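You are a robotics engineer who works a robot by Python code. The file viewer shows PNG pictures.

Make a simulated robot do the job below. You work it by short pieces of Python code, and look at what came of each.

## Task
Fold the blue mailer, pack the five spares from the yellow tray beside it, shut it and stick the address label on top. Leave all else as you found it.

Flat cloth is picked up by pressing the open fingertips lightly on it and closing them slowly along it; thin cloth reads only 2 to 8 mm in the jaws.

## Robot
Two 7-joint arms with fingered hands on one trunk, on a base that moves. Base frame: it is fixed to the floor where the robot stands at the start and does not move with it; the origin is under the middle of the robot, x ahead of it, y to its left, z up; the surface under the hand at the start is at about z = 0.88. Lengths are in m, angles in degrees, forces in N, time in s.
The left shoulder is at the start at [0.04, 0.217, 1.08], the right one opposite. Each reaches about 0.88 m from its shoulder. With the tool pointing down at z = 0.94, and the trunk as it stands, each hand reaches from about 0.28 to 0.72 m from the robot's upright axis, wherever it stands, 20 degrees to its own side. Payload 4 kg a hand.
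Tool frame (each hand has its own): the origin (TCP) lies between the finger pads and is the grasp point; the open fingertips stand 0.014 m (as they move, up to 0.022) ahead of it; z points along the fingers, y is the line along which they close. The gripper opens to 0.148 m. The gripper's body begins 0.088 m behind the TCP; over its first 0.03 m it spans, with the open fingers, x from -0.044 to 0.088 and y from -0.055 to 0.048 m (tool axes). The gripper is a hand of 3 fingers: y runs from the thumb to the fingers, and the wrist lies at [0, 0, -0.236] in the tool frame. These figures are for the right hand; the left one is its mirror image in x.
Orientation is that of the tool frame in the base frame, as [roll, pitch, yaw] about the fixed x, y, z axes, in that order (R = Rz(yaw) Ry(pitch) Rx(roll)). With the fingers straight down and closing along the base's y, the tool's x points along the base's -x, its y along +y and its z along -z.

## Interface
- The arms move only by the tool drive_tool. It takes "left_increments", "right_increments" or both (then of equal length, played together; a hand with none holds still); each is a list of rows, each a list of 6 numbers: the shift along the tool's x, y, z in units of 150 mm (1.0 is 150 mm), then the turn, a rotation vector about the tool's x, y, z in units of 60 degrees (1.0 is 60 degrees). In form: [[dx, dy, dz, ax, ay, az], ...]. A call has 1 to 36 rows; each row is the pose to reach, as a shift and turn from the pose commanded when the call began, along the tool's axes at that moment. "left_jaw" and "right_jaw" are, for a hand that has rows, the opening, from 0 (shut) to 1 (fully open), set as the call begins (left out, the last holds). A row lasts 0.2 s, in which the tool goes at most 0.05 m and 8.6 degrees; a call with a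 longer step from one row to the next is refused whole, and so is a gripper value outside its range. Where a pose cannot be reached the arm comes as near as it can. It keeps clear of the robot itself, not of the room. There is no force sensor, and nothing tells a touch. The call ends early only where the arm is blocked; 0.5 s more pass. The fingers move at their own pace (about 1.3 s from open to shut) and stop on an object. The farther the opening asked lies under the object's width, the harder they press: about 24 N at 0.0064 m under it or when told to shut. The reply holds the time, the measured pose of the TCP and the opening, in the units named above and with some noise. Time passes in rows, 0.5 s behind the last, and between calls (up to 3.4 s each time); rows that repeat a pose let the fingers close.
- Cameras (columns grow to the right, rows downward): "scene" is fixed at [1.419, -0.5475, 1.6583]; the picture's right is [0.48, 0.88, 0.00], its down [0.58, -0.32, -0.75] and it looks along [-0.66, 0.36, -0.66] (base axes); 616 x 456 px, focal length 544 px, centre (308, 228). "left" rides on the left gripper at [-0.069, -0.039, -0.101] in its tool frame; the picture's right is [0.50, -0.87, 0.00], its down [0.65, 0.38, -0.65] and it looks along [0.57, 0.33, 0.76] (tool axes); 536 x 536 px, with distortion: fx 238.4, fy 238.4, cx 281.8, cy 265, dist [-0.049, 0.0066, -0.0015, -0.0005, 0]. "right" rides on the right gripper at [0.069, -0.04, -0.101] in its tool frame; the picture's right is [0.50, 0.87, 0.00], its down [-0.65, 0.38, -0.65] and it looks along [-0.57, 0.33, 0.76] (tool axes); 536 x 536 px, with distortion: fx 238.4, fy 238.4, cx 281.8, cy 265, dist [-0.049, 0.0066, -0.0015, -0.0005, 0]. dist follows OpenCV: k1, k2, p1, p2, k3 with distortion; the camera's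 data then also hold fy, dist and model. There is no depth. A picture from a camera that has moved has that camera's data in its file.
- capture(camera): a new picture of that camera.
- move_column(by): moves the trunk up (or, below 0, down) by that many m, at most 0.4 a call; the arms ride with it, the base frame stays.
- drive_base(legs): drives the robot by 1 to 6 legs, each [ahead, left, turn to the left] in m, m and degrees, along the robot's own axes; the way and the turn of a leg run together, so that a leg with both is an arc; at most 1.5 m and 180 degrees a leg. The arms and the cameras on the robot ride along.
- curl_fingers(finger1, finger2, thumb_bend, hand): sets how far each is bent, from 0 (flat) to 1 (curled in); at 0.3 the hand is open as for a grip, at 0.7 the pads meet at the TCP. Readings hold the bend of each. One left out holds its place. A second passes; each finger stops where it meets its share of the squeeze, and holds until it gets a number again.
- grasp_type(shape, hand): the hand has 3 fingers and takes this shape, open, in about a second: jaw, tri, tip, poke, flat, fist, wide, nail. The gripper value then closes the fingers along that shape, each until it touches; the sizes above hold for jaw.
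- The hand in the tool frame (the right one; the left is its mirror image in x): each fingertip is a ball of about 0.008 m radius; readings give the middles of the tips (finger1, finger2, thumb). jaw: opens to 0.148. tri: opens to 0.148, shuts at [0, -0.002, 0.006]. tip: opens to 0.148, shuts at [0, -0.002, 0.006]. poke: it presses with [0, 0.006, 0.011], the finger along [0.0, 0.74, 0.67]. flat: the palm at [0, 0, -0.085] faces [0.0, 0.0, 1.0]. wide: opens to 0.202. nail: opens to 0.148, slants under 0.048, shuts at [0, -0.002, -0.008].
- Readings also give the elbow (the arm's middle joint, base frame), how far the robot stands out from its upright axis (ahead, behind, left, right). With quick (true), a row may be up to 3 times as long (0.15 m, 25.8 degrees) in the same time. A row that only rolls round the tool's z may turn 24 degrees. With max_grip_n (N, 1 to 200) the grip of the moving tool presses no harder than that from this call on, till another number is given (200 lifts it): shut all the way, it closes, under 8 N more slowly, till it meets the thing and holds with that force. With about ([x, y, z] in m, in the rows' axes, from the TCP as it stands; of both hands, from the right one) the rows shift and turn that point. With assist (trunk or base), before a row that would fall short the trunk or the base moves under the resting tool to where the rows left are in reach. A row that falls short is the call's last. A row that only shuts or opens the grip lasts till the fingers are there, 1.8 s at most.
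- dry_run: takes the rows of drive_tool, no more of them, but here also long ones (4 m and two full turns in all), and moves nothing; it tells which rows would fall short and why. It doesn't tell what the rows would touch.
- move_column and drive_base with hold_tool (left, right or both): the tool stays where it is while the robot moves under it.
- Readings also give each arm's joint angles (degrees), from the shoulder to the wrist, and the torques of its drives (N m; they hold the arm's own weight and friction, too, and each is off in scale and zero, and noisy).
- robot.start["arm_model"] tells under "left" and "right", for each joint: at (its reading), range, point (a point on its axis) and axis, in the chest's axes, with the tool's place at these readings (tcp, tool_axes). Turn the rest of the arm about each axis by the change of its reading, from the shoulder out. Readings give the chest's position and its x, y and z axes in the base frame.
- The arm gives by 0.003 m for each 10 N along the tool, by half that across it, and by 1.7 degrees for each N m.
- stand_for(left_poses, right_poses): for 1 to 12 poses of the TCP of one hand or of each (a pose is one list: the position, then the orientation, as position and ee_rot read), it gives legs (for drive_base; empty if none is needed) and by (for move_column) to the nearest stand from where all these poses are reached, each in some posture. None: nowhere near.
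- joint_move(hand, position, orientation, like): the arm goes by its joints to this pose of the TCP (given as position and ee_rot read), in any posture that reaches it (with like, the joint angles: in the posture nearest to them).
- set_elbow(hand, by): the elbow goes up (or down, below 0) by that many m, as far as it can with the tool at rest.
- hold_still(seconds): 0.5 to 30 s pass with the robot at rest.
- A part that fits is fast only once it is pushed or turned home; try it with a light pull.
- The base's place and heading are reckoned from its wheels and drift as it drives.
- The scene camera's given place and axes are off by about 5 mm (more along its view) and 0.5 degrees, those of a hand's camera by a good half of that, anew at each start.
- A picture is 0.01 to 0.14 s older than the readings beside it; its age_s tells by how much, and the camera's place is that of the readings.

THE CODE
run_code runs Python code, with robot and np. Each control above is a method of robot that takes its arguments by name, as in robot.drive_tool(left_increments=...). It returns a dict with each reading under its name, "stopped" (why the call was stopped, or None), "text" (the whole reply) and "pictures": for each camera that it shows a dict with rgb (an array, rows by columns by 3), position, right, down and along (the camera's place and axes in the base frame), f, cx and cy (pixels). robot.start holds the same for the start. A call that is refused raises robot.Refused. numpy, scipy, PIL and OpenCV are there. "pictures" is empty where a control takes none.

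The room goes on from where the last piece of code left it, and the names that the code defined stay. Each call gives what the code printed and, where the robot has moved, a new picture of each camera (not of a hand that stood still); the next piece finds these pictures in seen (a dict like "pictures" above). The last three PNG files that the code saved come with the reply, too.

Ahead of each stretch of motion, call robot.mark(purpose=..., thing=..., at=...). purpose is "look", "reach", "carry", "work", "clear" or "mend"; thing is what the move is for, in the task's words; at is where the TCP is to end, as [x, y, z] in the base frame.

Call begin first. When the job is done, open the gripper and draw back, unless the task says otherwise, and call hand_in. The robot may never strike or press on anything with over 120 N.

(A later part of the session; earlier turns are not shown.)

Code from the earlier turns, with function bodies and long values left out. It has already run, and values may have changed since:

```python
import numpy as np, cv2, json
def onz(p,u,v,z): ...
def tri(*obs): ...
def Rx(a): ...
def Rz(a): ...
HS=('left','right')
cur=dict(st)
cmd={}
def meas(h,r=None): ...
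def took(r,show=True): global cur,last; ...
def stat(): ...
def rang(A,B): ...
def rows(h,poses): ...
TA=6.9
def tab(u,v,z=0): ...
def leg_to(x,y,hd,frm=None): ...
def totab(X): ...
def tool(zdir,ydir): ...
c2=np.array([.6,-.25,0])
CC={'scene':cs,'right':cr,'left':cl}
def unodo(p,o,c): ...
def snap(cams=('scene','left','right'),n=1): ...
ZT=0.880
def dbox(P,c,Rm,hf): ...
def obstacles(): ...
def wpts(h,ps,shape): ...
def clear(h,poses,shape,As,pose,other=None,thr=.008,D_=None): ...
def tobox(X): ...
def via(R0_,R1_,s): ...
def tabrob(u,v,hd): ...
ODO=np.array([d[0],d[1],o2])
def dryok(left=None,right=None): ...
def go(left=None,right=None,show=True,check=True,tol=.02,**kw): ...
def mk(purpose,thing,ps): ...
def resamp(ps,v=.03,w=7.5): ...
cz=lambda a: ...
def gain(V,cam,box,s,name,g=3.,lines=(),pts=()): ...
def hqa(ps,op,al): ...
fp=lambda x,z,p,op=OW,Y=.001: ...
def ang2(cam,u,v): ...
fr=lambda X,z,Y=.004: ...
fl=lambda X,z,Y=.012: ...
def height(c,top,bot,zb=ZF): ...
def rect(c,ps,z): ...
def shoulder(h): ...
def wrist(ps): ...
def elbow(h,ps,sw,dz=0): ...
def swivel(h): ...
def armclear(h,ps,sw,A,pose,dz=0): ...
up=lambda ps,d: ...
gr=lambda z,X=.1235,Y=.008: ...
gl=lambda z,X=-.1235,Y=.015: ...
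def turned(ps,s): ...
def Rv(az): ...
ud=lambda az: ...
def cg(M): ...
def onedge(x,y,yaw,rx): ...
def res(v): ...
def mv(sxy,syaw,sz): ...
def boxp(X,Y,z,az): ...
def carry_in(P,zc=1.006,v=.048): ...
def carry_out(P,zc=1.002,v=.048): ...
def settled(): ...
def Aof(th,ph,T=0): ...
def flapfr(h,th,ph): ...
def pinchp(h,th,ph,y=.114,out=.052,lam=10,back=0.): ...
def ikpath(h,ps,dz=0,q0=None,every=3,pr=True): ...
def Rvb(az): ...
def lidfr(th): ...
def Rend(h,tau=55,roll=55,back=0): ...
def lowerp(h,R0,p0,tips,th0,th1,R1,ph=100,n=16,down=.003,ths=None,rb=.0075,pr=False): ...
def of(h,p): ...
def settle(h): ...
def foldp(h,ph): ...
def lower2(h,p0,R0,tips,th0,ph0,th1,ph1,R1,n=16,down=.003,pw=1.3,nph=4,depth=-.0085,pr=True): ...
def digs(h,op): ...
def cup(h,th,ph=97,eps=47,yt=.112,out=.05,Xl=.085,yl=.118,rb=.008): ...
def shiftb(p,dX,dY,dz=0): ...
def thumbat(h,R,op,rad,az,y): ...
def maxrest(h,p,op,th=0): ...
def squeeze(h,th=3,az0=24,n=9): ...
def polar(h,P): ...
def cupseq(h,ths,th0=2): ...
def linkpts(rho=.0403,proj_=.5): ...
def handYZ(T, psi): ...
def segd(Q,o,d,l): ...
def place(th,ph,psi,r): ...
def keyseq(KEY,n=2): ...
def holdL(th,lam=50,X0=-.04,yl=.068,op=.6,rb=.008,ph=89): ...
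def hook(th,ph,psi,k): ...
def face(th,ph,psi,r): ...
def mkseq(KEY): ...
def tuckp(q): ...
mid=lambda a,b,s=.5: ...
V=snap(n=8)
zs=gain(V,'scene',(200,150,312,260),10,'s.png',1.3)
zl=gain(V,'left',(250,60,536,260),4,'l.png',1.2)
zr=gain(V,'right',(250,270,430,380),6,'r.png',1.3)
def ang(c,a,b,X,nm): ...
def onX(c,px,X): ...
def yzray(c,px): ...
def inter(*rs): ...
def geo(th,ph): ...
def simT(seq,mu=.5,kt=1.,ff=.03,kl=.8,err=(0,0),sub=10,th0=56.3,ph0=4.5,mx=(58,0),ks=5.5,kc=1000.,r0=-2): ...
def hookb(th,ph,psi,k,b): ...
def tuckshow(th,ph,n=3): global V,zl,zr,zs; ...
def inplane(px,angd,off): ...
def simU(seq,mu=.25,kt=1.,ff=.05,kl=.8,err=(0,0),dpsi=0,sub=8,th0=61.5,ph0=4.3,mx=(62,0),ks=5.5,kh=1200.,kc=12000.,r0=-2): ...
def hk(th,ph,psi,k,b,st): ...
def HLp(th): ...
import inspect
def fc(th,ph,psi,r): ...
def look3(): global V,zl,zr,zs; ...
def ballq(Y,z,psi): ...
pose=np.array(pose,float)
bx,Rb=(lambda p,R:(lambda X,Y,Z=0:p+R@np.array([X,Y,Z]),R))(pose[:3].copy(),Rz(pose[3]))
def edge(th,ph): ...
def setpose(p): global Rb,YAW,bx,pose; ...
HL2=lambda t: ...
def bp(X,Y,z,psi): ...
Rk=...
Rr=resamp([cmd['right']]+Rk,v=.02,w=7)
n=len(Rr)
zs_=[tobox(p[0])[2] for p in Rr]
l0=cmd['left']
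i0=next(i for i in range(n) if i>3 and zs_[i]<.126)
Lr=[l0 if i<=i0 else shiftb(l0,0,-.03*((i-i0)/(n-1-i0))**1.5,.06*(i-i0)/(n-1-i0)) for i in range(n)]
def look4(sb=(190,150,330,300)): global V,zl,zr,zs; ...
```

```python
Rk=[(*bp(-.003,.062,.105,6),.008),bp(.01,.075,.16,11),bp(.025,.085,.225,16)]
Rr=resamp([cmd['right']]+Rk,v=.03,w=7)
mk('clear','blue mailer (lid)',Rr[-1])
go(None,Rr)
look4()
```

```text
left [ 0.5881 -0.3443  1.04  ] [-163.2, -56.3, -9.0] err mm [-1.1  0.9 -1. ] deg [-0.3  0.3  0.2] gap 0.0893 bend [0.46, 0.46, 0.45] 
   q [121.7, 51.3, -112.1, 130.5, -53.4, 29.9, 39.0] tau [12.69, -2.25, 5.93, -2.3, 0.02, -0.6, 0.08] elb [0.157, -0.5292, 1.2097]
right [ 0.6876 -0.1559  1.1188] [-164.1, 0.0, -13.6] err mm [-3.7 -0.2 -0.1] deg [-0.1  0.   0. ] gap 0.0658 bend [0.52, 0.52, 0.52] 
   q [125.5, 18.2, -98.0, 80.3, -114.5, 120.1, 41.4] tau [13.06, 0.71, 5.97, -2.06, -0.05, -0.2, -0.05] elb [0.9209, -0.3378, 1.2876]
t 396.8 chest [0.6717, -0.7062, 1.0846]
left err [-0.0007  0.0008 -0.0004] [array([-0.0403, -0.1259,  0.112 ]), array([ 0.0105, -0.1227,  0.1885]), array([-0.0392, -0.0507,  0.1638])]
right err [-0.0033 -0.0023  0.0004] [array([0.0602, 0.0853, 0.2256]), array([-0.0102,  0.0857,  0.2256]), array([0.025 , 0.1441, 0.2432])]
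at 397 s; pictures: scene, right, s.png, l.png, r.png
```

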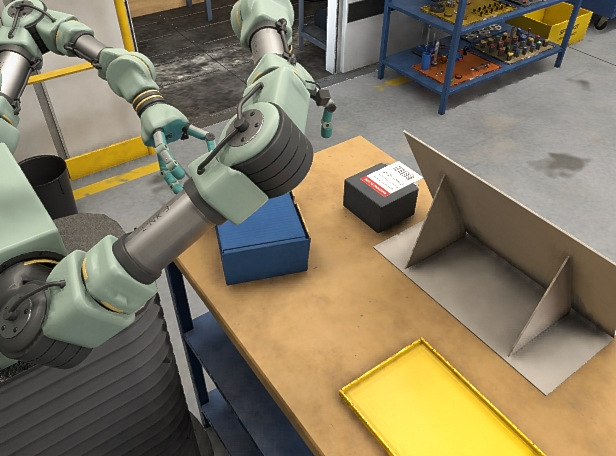

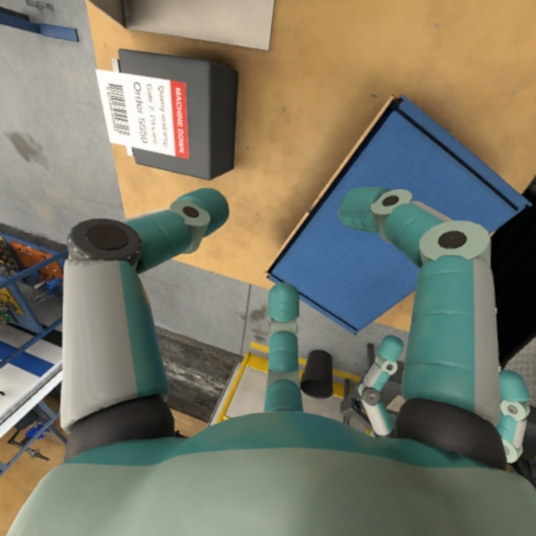

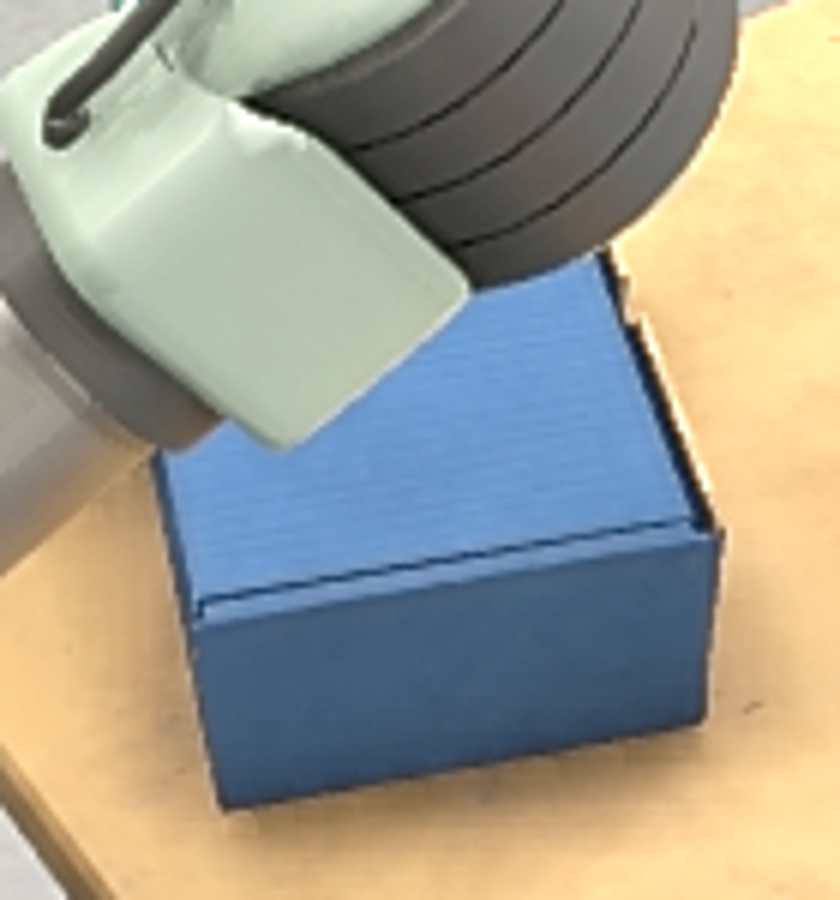

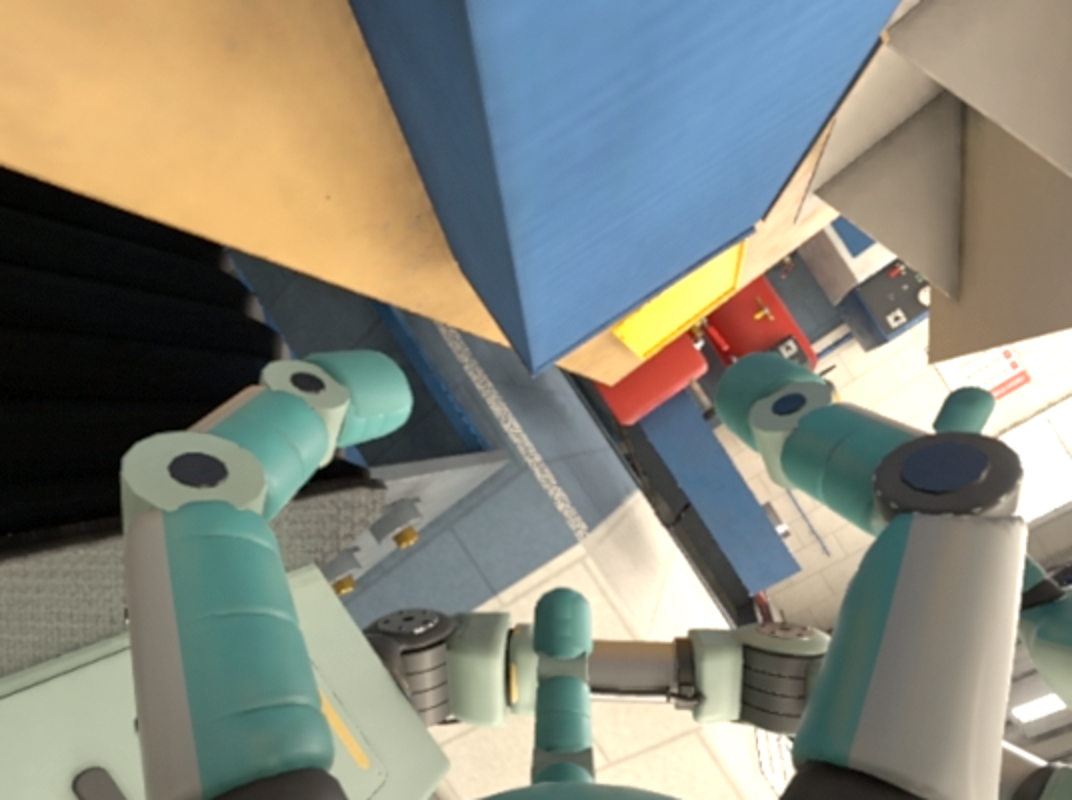

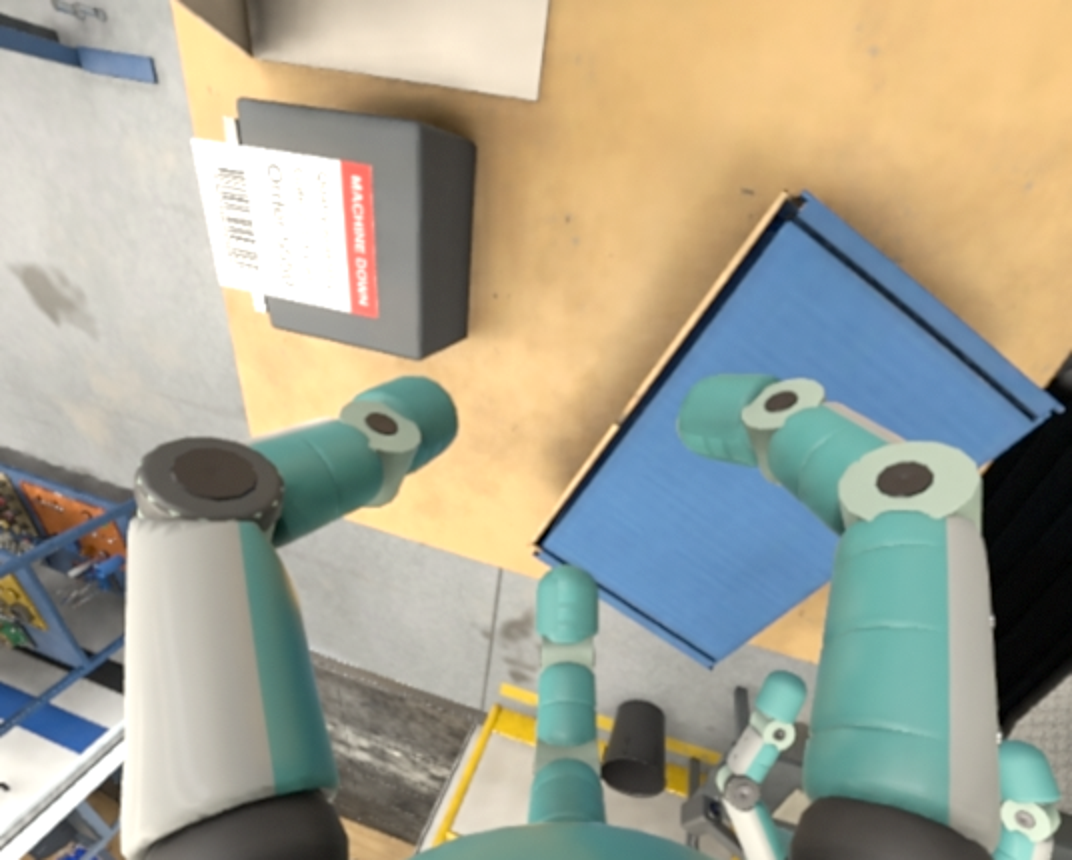

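```python
V=snap(n=6);VL1=V
zs=gain(V,'scene',(335,150,435,240),10,'s.png',.85);zr=gain(V,'right',(85,35,255,195),6,'r.png',.8)
print(ODO,{k:v for k,v in cur.items() if 'base' in k or 'column' in k})
```

```text
[-0.0059  0.0012  0.4609] {}
at 397 s; pictures: s.png, r.png
```

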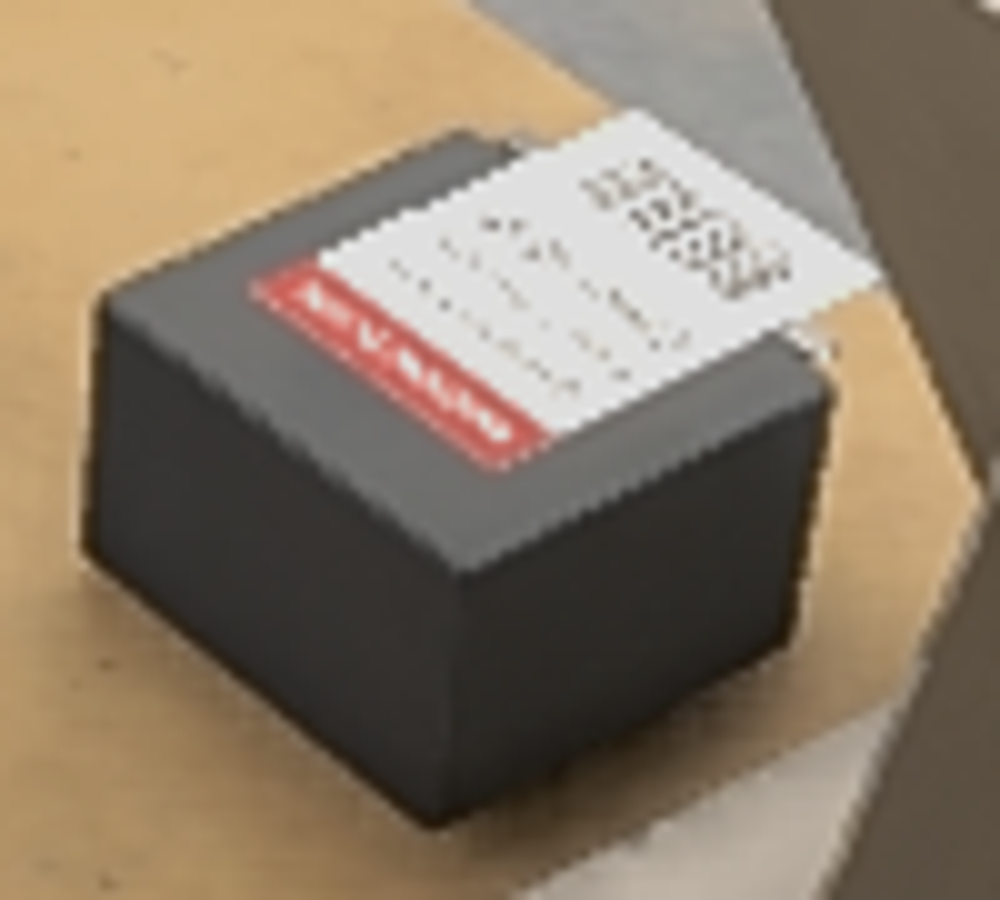

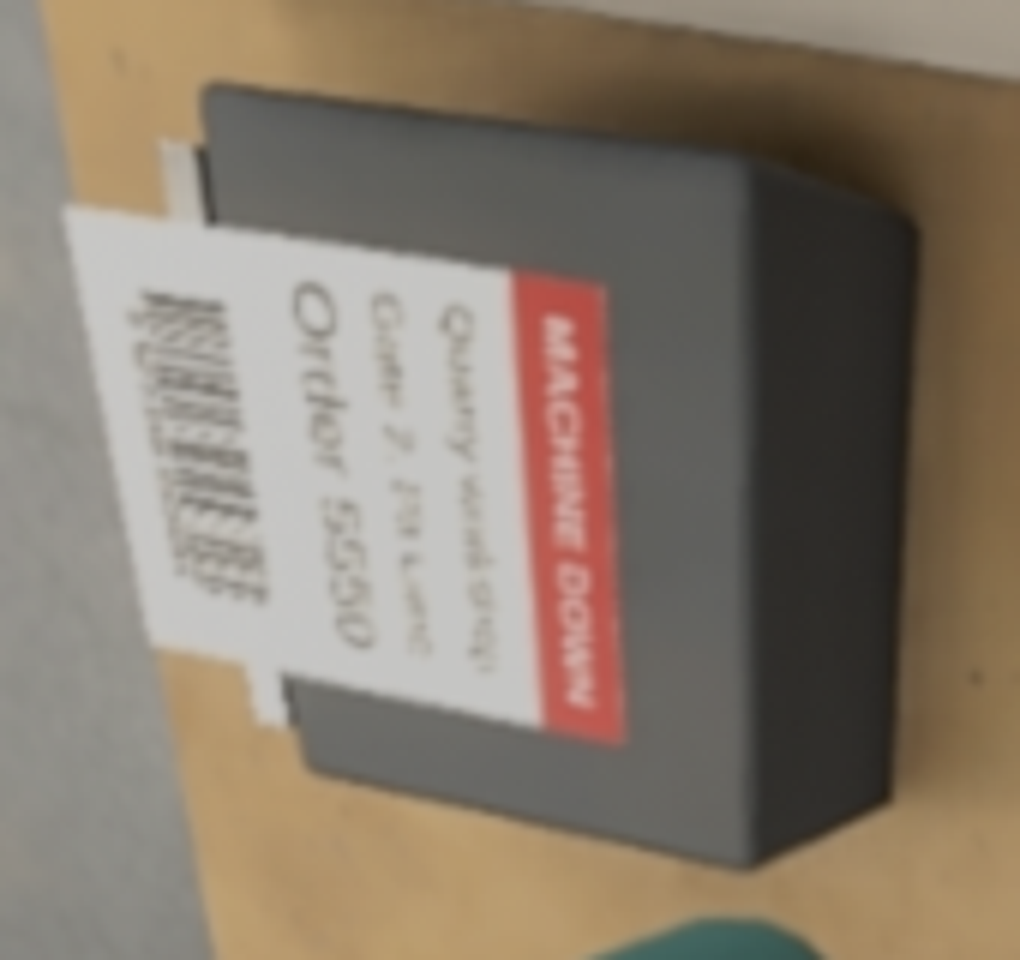

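```python
pairs={'Lred-x':((250,287),(627,745)),'Lred+x':((497,472),(606,288)),'Lfree-x':((635,108),(152,645)),'Lfree+x':((888,271),(63,204)),
'bar-x':((520,137),(257,725)),'bar+x':((838,345),(160,141)),'top-x-y':((102,298),(753,868)),'top+x-y':((462,578),(748,160)),'top+x+y':((832,385),(203,88)),'top-x+y':((460,130),(308,768)),'bot-x-y':((82,550),(893,800)),'bot+x-y':((437,830),(917,220))}
LB={}
for k,(a,b) in pairs.items():
    X,e=tri((V['scene'],*zs(*a)),(V['right'],*zr(*b)));LB[k]=X;print(k,X.round(4),np.round(e,4),totab(X))
print(np.linalg.norm(LB['Lred-x']-LB['Lred+x']),np.linalg.norm(LB['Lfree-x']-LB['Lfree+x']),np.linalg.norm(LB['Lfree-x']-LB['Lred-x']),np.linalg.norm(LB['Lfree+x']-LB['Lred+x']))
print(cur['robot x, y, heading'],totab(np.r_[cur['robot x, y, heading'][:2],0]),totab(pose[:3]),pose)
print(cur.keys())
```

```text
Lred-x [ 0.6586 -0.0068  0.9578] [0.0002 0.0002] [0.2352 0.3988 0.9578]
Lred+x [0.7325 0.0063 0.9541] [0.0002 0.0002] [0.3102 0.403  0.9541]
Lfree-x [0.6418 0.1062 0.9562] [0.0002 0.0002] [0.2321 0.513  0.9562]
Lfree+x [0.7165 0.119  0.9548] [0.0005 0.0005] [0.3078 0.5168 0.9548]
bar-x [0.6311 0.0843 0.9504] [0.0013 0.0013] [0.2189 0.4926 0.9504]
bar+x [0.7316 0.0949 0.9548] [0.0006 0.0006] [0.3199 0.4911 0.9548]
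top-x-y [ 0.6425 -0.0341  0.9537] [0.0001 0.0001] [0.2159 0.3736 0.9537]
top+x-y [ 0.7568 -0.0181  0.9536] [0.0011 0.0011] [0.3313 0.3758 0.9536]
top+x+y [0.7415 0.0859 0.954 ] [0.0006 0.0006] [0.3286 0.4809 0.954 ]
top-x+y [0.6276 0.0695 0.9543] [0.0005 0.0005] [0.2136 0.4783 0.9543]
bot-x-y [ 0.6437 -0.0355  0.8853] [0.0004 0.0004] [0.2169 0.3721 0.8853]
bot+x-y [ 0.7573 -0.0176  0.8843] [0.0003 0.0003] [0.3319 0.3762 0.8843]
0.0751480537712357 0.0758298676005233 0.11428012457984203 0.11386957373616989
[0.6735, -0.7127, 98.6] [ 0.1652 -0.3037  0.    ] [0.1867 0.1581 0.8826] [  0.6393  -0.2517   0.8826 -13.5795]
dict_keys(['stopped', 'text', 'time_s', 'left_position', 'left_ee_rot', 'left_finger_gap', 'left_shape', 'left_bend', 'left_fingertips', 'left_joint angles', 'left_joint torques', 'left_elbow', 'right_position', 'right_ee_rot', 'right_finger_gap', 'right_shape', 'right_bend', 'right_fingertips', 'right_joint angles', 'right_joint torques', 'right_elbow', 'trunk travel left (down, up)', 'robot x, y, heading', 'stands out', 'chest position', 'chest axes', 'pictures', 'arm_model', "left joints allow a turn about the tool's z of", "right joints allow a turn about the tool's z of", 'cut short', 'left hand out of reach, approached as far as the arm can'])
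at 397 s; pictures: none, as the robot has not moved
```

```python
zs=gain(V,'scene',(360,120,520,300),5,'s.png',1.1);zr=gain(V,'right',(60,0,320,110),4,'r.png',1.1)
print(totab(onz(V['scene'],374.5,246.5,.882)),totab(onz(V['right'],268,49,.882)),totab(onz(V['right'],126,29,.882)))
for z in (1.1,1.15,1.2): print(z,totab(onz(V['scene'],404,131,z)))
print(cur['trunk travel left (down, up)'],cur['stands out'],TA,ZT)
for h in HS: print(h,[ (round(a['at'],1),a['range']) for a in robot.start['arm_model'][h]['joints']] if 'joints' in robot.start['arm_model'][h] else robot.start['arm_model'][h].keys())
```

```text
[0.3578 0.3432 0.882 ] [0.3587 0.342  0.882 ] [0.3554 0.5323 0.882 ]
1.1 [0.3098 0.4339 1.1   ]
1.15 [0.3656 0.3729 1.15  ]
1.2 [0.4215 0.312  1.2   ]
[-0.255, 0.251] [0.608, 0.276, 0.558, 0.372] 6.9 0.88
left dict_keys(['at', 'range', 'point', 'axis', 'slides', 'tcp', 'tool_axes'])
right dict_keys(['at', 'range', 'point', 'axis', 'slides', 'tcp', 'tool_axes'])
at 397 s; pictures: s.png, r.png
```

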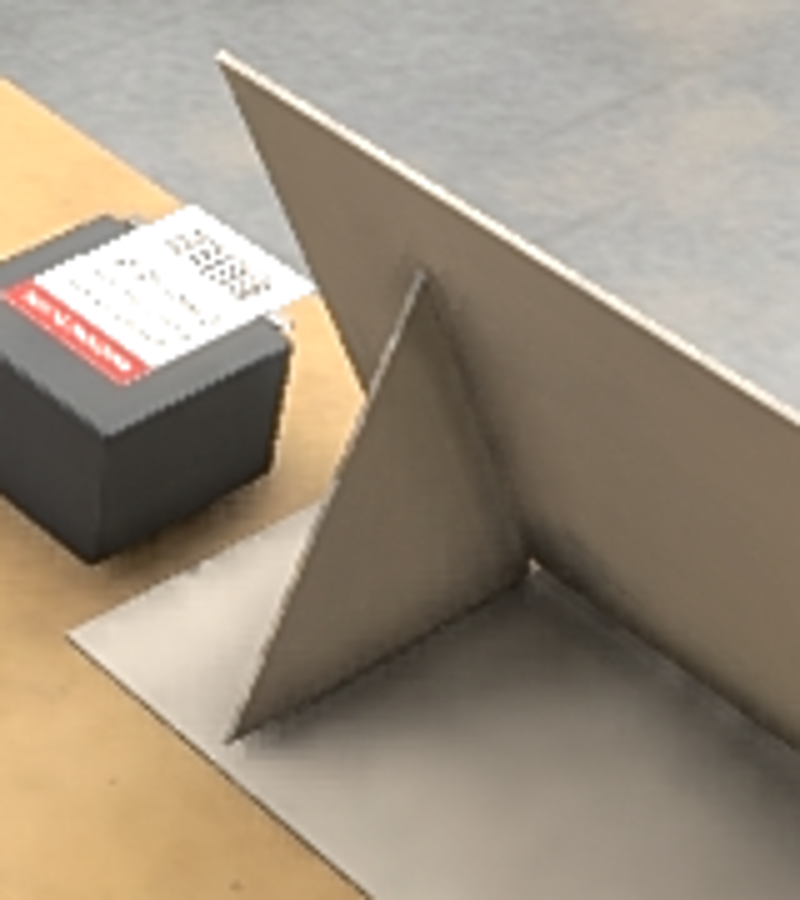

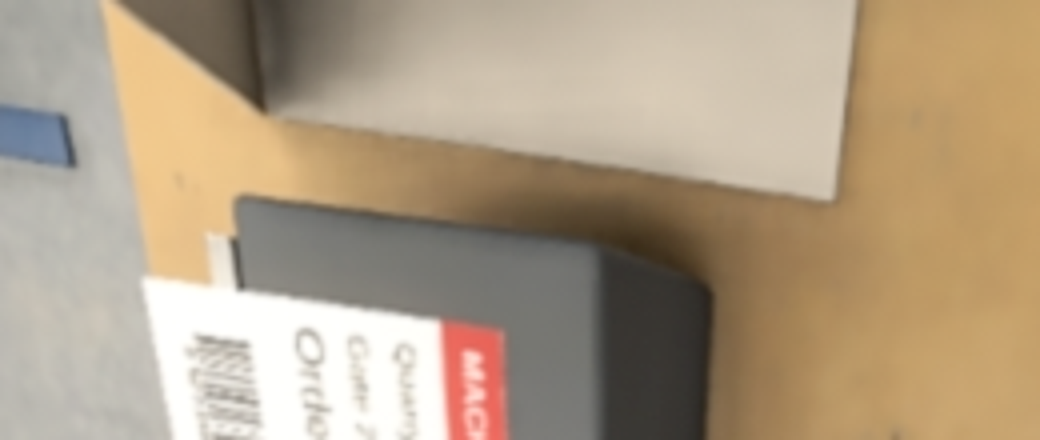

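```python
def legpath(p0,leg,n=30):
    out=[]
    for s in np.linspace(0,1,n):
        th=np.radians(leg[2])*s;a=np.array(leg[:2])*s
        Vm=np.eye(2) if abs(th)<1e-6 else np.array([[np.sin(th),-(1-np.cos(th))],[1-np.cos(th),np.sin(th)]])/th
        d=Rz(p0[2])@np.r_[Vm@a,0];out.append((p0[0]+d[0],p0[1]+d[1],p0[2]+leg[2]*s))
    return out
def dtab(x,y):
    u,v,_=totab(np.array([x,y,0]));return np.hypot(max(-u,0,u-1),max(-v,0,v-.594))
p0=cur['robot x, y, heading']
for w in [(-.385,-.08,0),(-.385,-.12,0),(-.385,-.16,0),(-.40,-.1,0)]:
    P1=tabrob(*w);l1=leg_to(*P1);P2=tabrob(-.372,.28,0);l2=leg_to(*P2,frm=P1)
    pa=legpath(p0,l1)+legpath(P1,l2);ds=[dtab(x,y) for x,y,h in pa]
    print(w,np.round(l1,3),np.round(l2,3),np.round(ds[:30:3],3),min(ds))
def dirT(az,tilt):
    a,t=np.radians(az+TA),np.radians(tilt);return np.array([np.cos(a)*np.cos(t),np.sin(a)*np.cos(t),-np.sin(t)])
def pinchR(az,tilt): return tool(dirT(az,tilt),(0,0,-1))
pick=(tab(.268,.506,.955),pinchR(-72,25));pre=(pick[0]-.06*dirT(-72,10),pick[1]);place=(bx(0,.052,.112),pinchR(-92.5,25))
sh=tab(-.372+.04,.28+.216,1.086)
for p in (pick,pre,place): print(np.linalg.norm(wrist(p)-sh))
```

```text
(-0.385, -0.08, 0) [ -0.248   0.614 -91.7  ] [0.013 0.36  0.   ] [0.304 0.326 0.337 0.339 0.342 0.347 0.354 0.363 0.374 0.385] 0.3037471794078716
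(-0.385, -0.12, 0) [ -0.28    0.583 -91.7  ] [0.013 0.4   0.   ] [0.304 0.329 0.345 0.35  0.355 0.362 0.369 0.378 0.387 0.397] 0.3037471794078716
(-0.385, -0.16, 0) [ -0.312   0.552 -91.7  ] [0.013 0.44  0.   ] [0.304 0.333 0.352 0.361 0.369 0.377 0.385 0.394 0.403 0.412] 0.3037471794078716
(-0.4, -0.1, 0) [ -0.276   0.611 -91.7  ] [0.028 0.38  0.   ] [0.304 0.329 0.343 0.348 0.353 0.361 0.37  0.38  0.392 0.404] 0.3037471794078716
0.5758296645146576
0.5822523457099603
0.5514469830727632
at 397 s; pictures: none, as the robot has not moved
```

```python
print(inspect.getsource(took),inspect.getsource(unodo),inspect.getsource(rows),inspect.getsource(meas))
P1=tabrob(-.39,-.12,0);P2=tabrob(-.38,.28,0);legs=[leg_to(*P1),leg_to(*P2,frm=P1)]
def ride(p,a,b):
    Rr_=Rz(b[2]-a[2]);return (np.array([b[0],b[1],0])+Rr_@(p[0]-np.array([a[0],a[1],0])),Rr_@p[1])
p0=list(cur['robot x, y, heading'])
pa=legpath(p0,legs[0],12)+legpath(P1,legs[1],8)
for h,op in(('left',.6),('right',.436)):
    ps=[ride(cmd[h],p0,q) for q in pa];print(h,totab(ps[-1][0]))
    ob=obstacles()
    for k in('block','label','stand','gusset'):
        print('  ',k,min(min((dbox(P,*ob[k])-rr).min() for P,rr in wpts(h,p,op).values()) for p in ps).round(3))
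    print('   box',min(min((dbox(P,bx(0,.003,.042),Rb,np.array([.128,.088,.045]))-rr).min() for P,rr in wpts(h,p,op).values()) for p in ps).round(3))
```

```text
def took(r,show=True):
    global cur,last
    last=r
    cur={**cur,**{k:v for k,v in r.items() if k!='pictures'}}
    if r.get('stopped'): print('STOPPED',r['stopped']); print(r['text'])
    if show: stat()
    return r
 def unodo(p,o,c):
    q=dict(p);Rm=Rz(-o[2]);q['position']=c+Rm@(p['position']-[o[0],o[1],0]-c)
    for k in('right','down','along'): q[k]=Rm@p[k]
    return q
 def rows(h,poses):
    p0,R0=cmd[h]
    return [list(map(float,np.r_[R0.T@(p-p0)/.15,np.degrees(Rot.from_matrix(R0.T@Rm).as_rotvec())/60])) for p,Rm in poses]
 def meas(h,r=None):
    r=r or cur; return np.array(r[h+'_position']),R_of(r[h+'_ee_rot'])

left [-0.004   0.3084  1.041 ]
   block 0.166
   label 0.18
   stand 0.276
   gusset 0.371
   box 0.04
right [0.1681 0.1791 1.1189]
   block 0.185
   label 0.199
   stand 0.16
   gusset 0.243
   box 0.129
at 397 s; pictures: none, as the robot has not moved
```

```python
mk('reach','address label',ride(cmd['left'],p0,P2))
r=robot.drive_base(legs=legs);took(r,False)
p1=list(cur['robot x, y, heading']);print(p1,P2,totab(np.r_[p1[:2],0]))
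for h in HS: cmd[h]=ride(cmd[h],p0,p1)
stat()
V=snap(n=4)
zs=gain(V,'scene',(140,120,440,320),3,'s.png',1.1);zl=gain(V,'left',(0,0,536,430),2,'l.png',1.1);zr=gain(V,'right',(0,0,536,430),2,'r.png',1.1)
```

```text
[0.041, -0.2252, 9.1] (np.float64(0.06211389519310942), np.float64(-0.1986799430169211), 6.9) [-0.4041  0.2562  0.    ]
left [ 0.4099 -0.1353  1.0408] [-163.3, -56.3, -98.6] err mm [ 2.1  2.4 -0.2] deg [-0.4  0.4  0.2] gap 0.0893 bend [0.46, 0.46, 0.45] 
   q [121.7, 51.3, -112.1, 130.5, -53.4, 30.0, 39.0] tau [13.09, -2.92, 5.82, -2.47, 0.04, -0.67, 0.04] elb [0.2191, 0.2954, 1.2086]
right [ 0.5977 -0.2329  1.1208] [-164.0, 0.0, -103.3] err mm [-0.4  5.3  1.9] deg [-0.   0.1  0.2] gap 0.0658 bend [0.52, 0.52, 0.52] 
   q [125.6, 18.1, -98.0, 80.1, -114.4, 120.1, 41.3] tau [13.14, 1.19, 6.18, -1.71, -0.09, -0.28, 0.01] elb [0.4184, -0.4702, 1.2886]
t 403.7 chest [0.0465, -0.2205, 1.083]
at 404 s; pictures: scene, right, left, s.png, l.png, r.png
```

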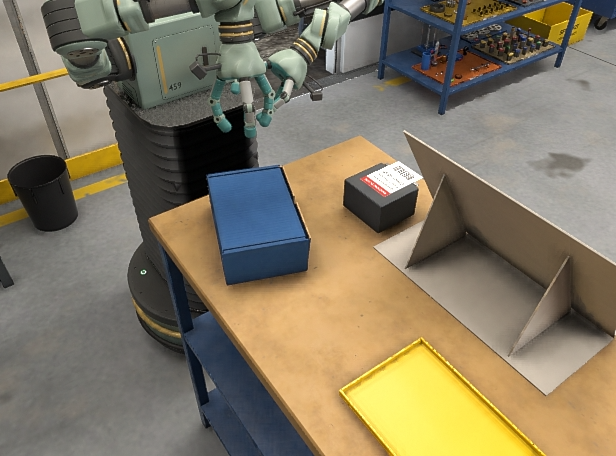

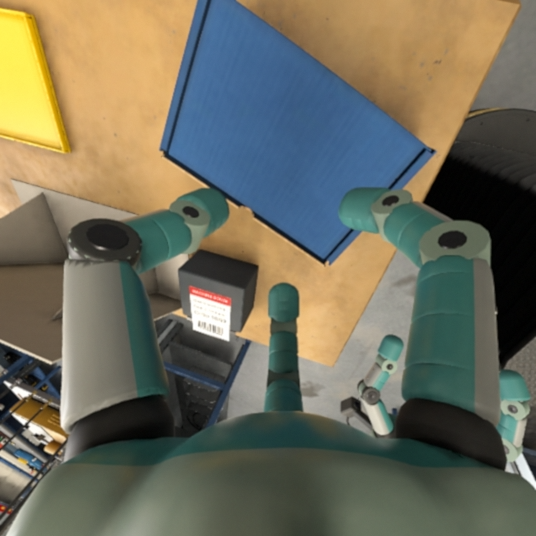

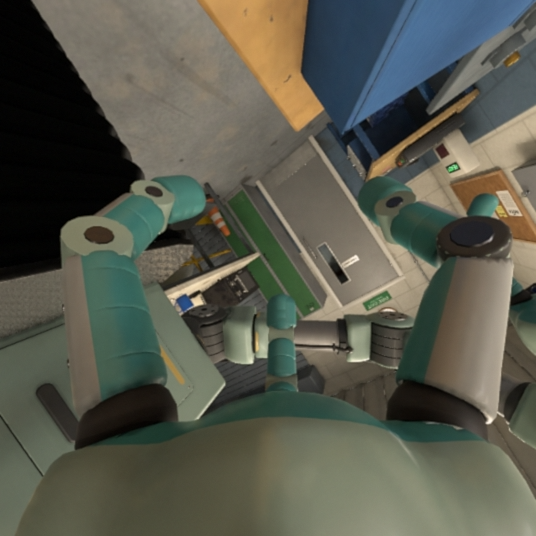

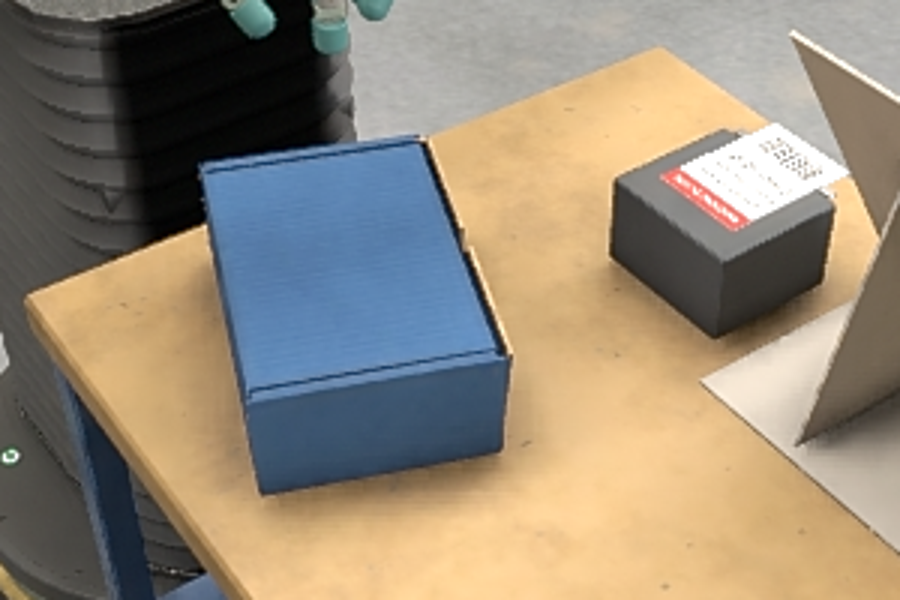

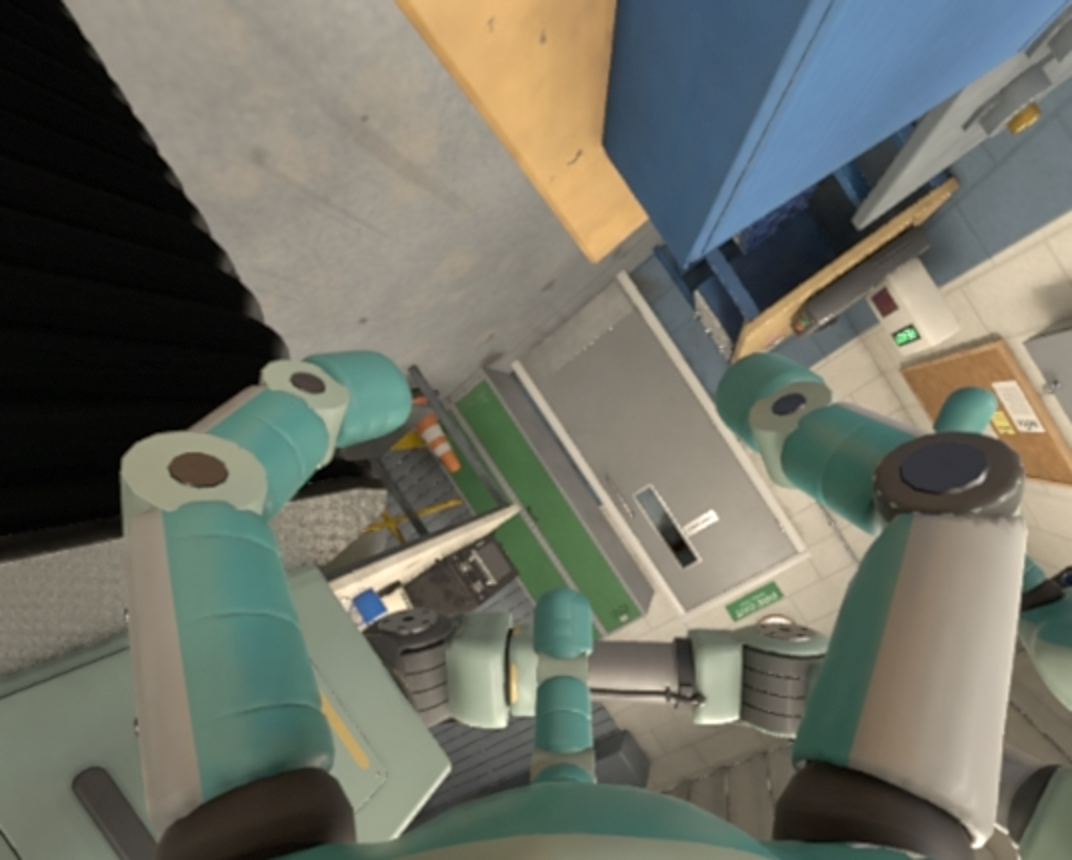

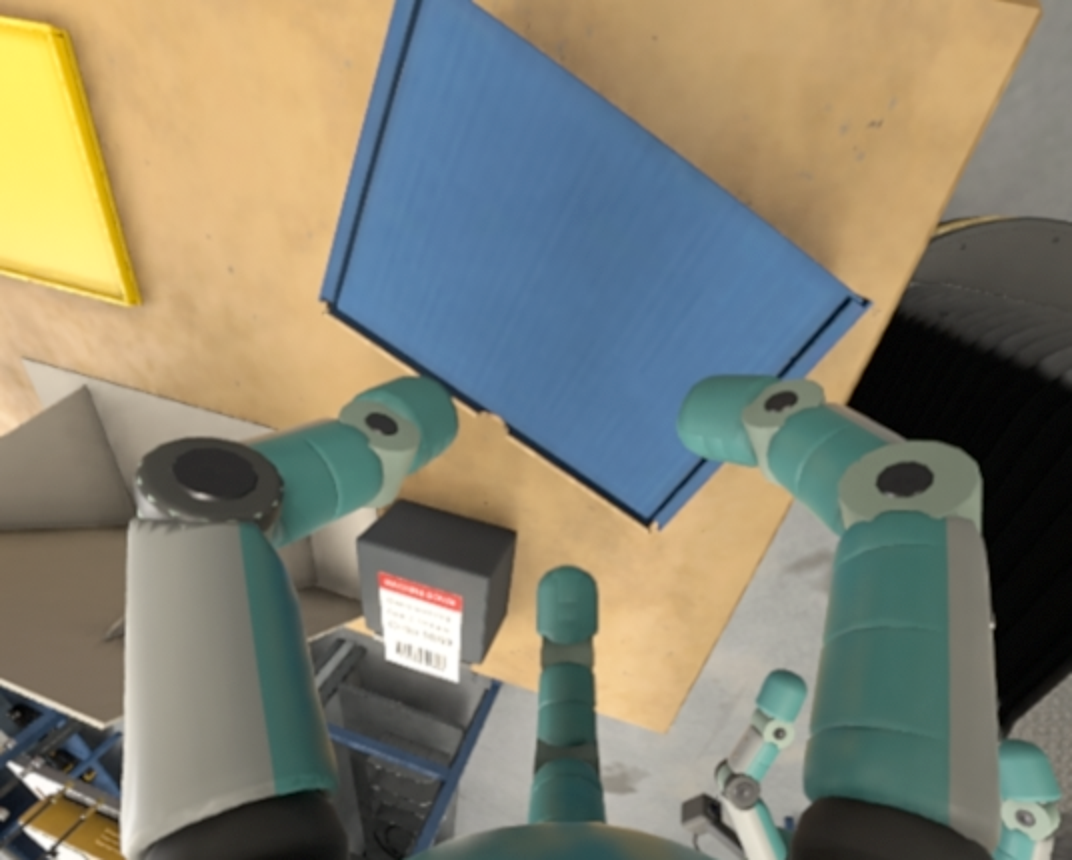

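```python
print('table corners',totab(onz(V['right'],*zr(1036,8),.88)),totab(onz(V['right'],*zr(667,731),.88)),' scene',totab(onz(V['scene'],*zs(27,297),.88)),totab(onz(V['scene'],*zs(659,47),.88)))
zt=.8826+.086
for k,a,b in [('-x-y',(871,303),(200,163)),('-x+y',(660,529),(418,136)),('+x+y',(321,298),(508,361))]:
    print(k,tobox(onz(V['right'],*zr(*a),zt)).round(4),tobox(onz(V['scene'],*zs(*b),zt)).round(4))
print('label',[totab(onz(V['right'],*zr(*a),.9545)) for a in [(462,598),(378,572),(458,682),(384,657)]])
print('left: table corner',totab(onz(V['left'],*zl(597,260),.88)),'box bottom',tobox(onz(V['left'],*zl(603,145),.88)),'box top',tobox(onz(V['left'],*zl(686,262),zt)))
print(c2,CC)
```

```text
table corners [ 0.0114 -0.0044  0.88  ] [0.0072 0.5795 0.88  ]  scene [0.0062 0.0021 0.88  ] [0.0119 0.5907 0.88  ]
-x-y [-0.1172 -0.0782  0.086 ] [-0.1222 -0.0729  0.086 ]
-x+y [-0.1171  0.0777  0.086 ] [-0.115   0.0834  0.086 ]
+x+y [0.1255 0.0769 0.086 ] [0.1311 0.0834 0.086 ]
label [array([0.2346, 0.3978, 0.9545]), array([0.3111, 0.3994, 0.9545]), array([0.2318, 0.5089, 0.9545]), array([0.3099, 0.5099, 0.9545])]
left: table corner [0.0134 0.     0.88  ] box bottom [-0.1138 -0.0802 -0.0026] box top [-0.1217 -0.0632  0.086 ]
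[ 0.6  -0.25  0.  ] {'scene': array([-0.003 ,  0.0054, -0.0004, -0.0095,  0.0028, -0.006 ]), 'right': array([ 0.0008,  0.0018,  0.0024,  0.0008, -0.    , -0.0023]), 'left': array([ 0.0004,  0.0037, -0.0013,  0.0044,  0.002 ,  0.0023])}
at 404 s; pictures: none, as the robot has not moved
```

```python
ODO=ODO+np.array([-.0006,.005,0])
setpose(np.r_[bx(.004,-.0005,0),pose[3]])
OB={'table':(tab(.5,.29,ZT-.02),Rz(TA),np.array([.5,.297,.02])),'block':(tab(.2725,.422,.917),Rz(TA+1.5),np.array([.058,.053,.037])),'bar':(tab(.27,.481,.951),Rz(TA+1.5),np.array([.051,.006,.003])),
'label':(tab(.2715,.453,.955),Rz(TA+1.5),np.array([.038,.057,.0005])),'panel':(tab(.565,.453,1.01),Rz(TA)@Rx(29.6),np.array([.21,.004,.15])),'gusset':(tab(.56,.42,.93),Rz(TA),np.array([.145,.08,.05])),
'box':(bx(0,.003,.042),Rb,np.array([.128,.086,.044]))}
def clr(h,ps,op,other=None,thr=.03):
    res={}
    for i,p in enumerate(ps):
        for part,(P,rr) in wpts(h,p,op).items():
            ds={k:(dbox(P,*o)-rr).min() for k,o in OB.items()}
            if other:
                oh,q,oo=other;q=q[min(i,len(q)-1)] if isinstance(q,list) else q
                for pp,(P2,r2) in wpts(oh,q,oo).items(): ds['other-'+pp]=(np.linalg.norm(P[:,None]-P2[None],axis=2)-rr[:,None]-r2[None]).min()
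            for k,d in ds.items():
                if d<thr and d<res.get((part,k),(9,))[0]: res[(part,k)]=(round(float(d),4),i)
    print(h,res)
print((OB['panel'][0]+OB['panel'][1]@[-.21,0,.15]).round(3),totab(OB['panel'][0]+OB['panel'][1]@[-.21,0,.15]))
Rp=pinchR(-73.5,15);pick=(tab(.266,.5065,.953),Rp)
pre=(pick[0]+tab(-.008,.042,.006)-tab(0,0,0),Rp)
ks=[cmd['left'],(tab(.08,.49,1.04),via(cmd['left'][1],Rp,.55)),(tab(.20,.575,1.0),via(cmd['left'][1],Rp,.93)),(*pre,.018)]
Lr=resamp(ks,v=.04,w=7.5);print(len(Lr),rang(cmd['left'][1],Rp))
print(dryok(Lr+[pick]));clr('left',Lr,.4,('right',cmd['right'],.436));clr('left',[pre,pick],.25)
_=ikpath('left',Lr+[pick])
```

```text
[ 0.78  -0.012  1.14 ] [0.355  0.3789 1.1404]
14 76.69834857642967
(True, 'every row is in reach\nleft fingertips at the last pose, as now bent (base frame): [[0.721, 0.121, 0.926], [0.636, 0.086, 0.925], [0.686, 0.085, 1.002]]')
left {('fingers', 'label'): (0.024, 13)}
left {('thumb', 'label'): (0.012, 1), ('fingers', 'label'): (0.0064, 1), ('thumb', 'block'): (0.0206, 1), ('thumb', 'bar'): (0.0147, 1), ('fingers', 'block'): (0.0139, 1), ('fingers', 'bar'): (0.0052, 1)}
left 0 [ 118.   56. -109.  127.  -55.   35.   27.] elb [-0.558  0.449  0.3  ] res 0.0
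left 3 [ 108.   67. -100.  114.  -51.   51.  -18.] elb [-0.611  0.468  0.247] res 0.0
left 6 [ 96.  66. -93.  91. -45.  65. -63.] elb [-0.602  0.47   0.218] res 0.0
left 9 [  87.   53.  -88.   56.  -43.   87. -107.] elb [-0.52   0.452  0.189] res 0.0
left 12 [  84.   43.  -88.   39.  -44.   93. -118.] elb [-0.461  0.425  0.171] res 0.0001
left 14 [  82.   38.  -86.   39.  -43.   87. -117.] elb [-0.435  0.408  0.16 ] res 0.0
at 404 s; pictures: scene
```

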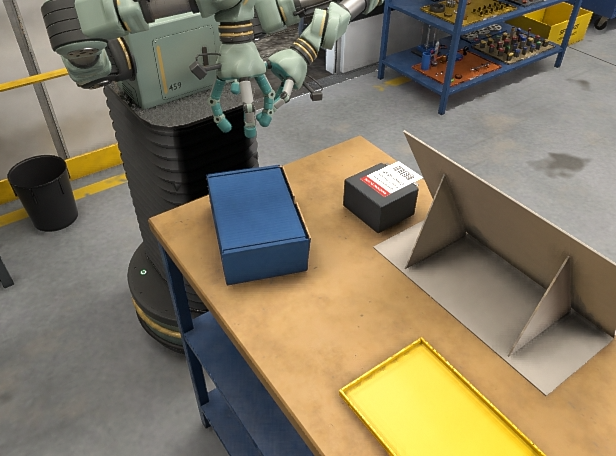

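```python
mk('reach','address label',pre)
go(Lr,None,left_jaw=.25)
V=snap(n=4)
zs=gain(V,'scene',(320,110,460,240),7,'s.png',.9);zl=gain(V,'left',(0,0,536,430),2,'l.png',1.);zr=gain(V,'right',(150,240,290,420),6,'r.png',1.)
print(totab(settle('left')),totab(cmd['left'][0]),[totab(settle('left')+meas('left')[1]@d) for d in np.array(cur['left_fingertips'])])
```

```text
left [0.667  0.1442 0.9564] [-104.8, -0.3, -157.2] err mm [ 3.8 -0.3 -2.6] deg [ 0.2  0.7 -0.1] gap 0.0372 bend [0.6, 0.6, 0.6] 
   q [83.1, 37.0, -86.4, 27.9, -47.9, 101.4, -125.4] tau [20.07, 1.84, 3.01, -0.96, 0.71, 0.31, 0.05] elb [0.3236, 0.2335, 1.0473]
right [ 0.5966 -0.2343  1.1205] [-164.0, 0.0, -103.3] err mm [-1.5  3.9  1.6] deg [-0.   0.1  0.2] gap 0.0658 bend [0.52, 0.52, 0.52] 
   q [125.9, 18.1, -98.0, 80.1, -114.4, 120.3, 41.2] tau [12.83, 0.59, 6.08, -2.56, -0.08, -0.39, -0.04] elb [0.4143, -0.469, 1.288]
t 407.2 chest [0.0482, -0.2217, 1.0814]
[0.2627 0.5485 0.9591] [0.258  0.5485 0.959 ] [array([0.2856, 0.5527, 0.945 ]), array([0.2407, 0.5398, 0.9444]), array([0.2664, 0.5364, 0.9836])]
at 407 s; pictures: scene, left, s.png, l.png, r.png
```

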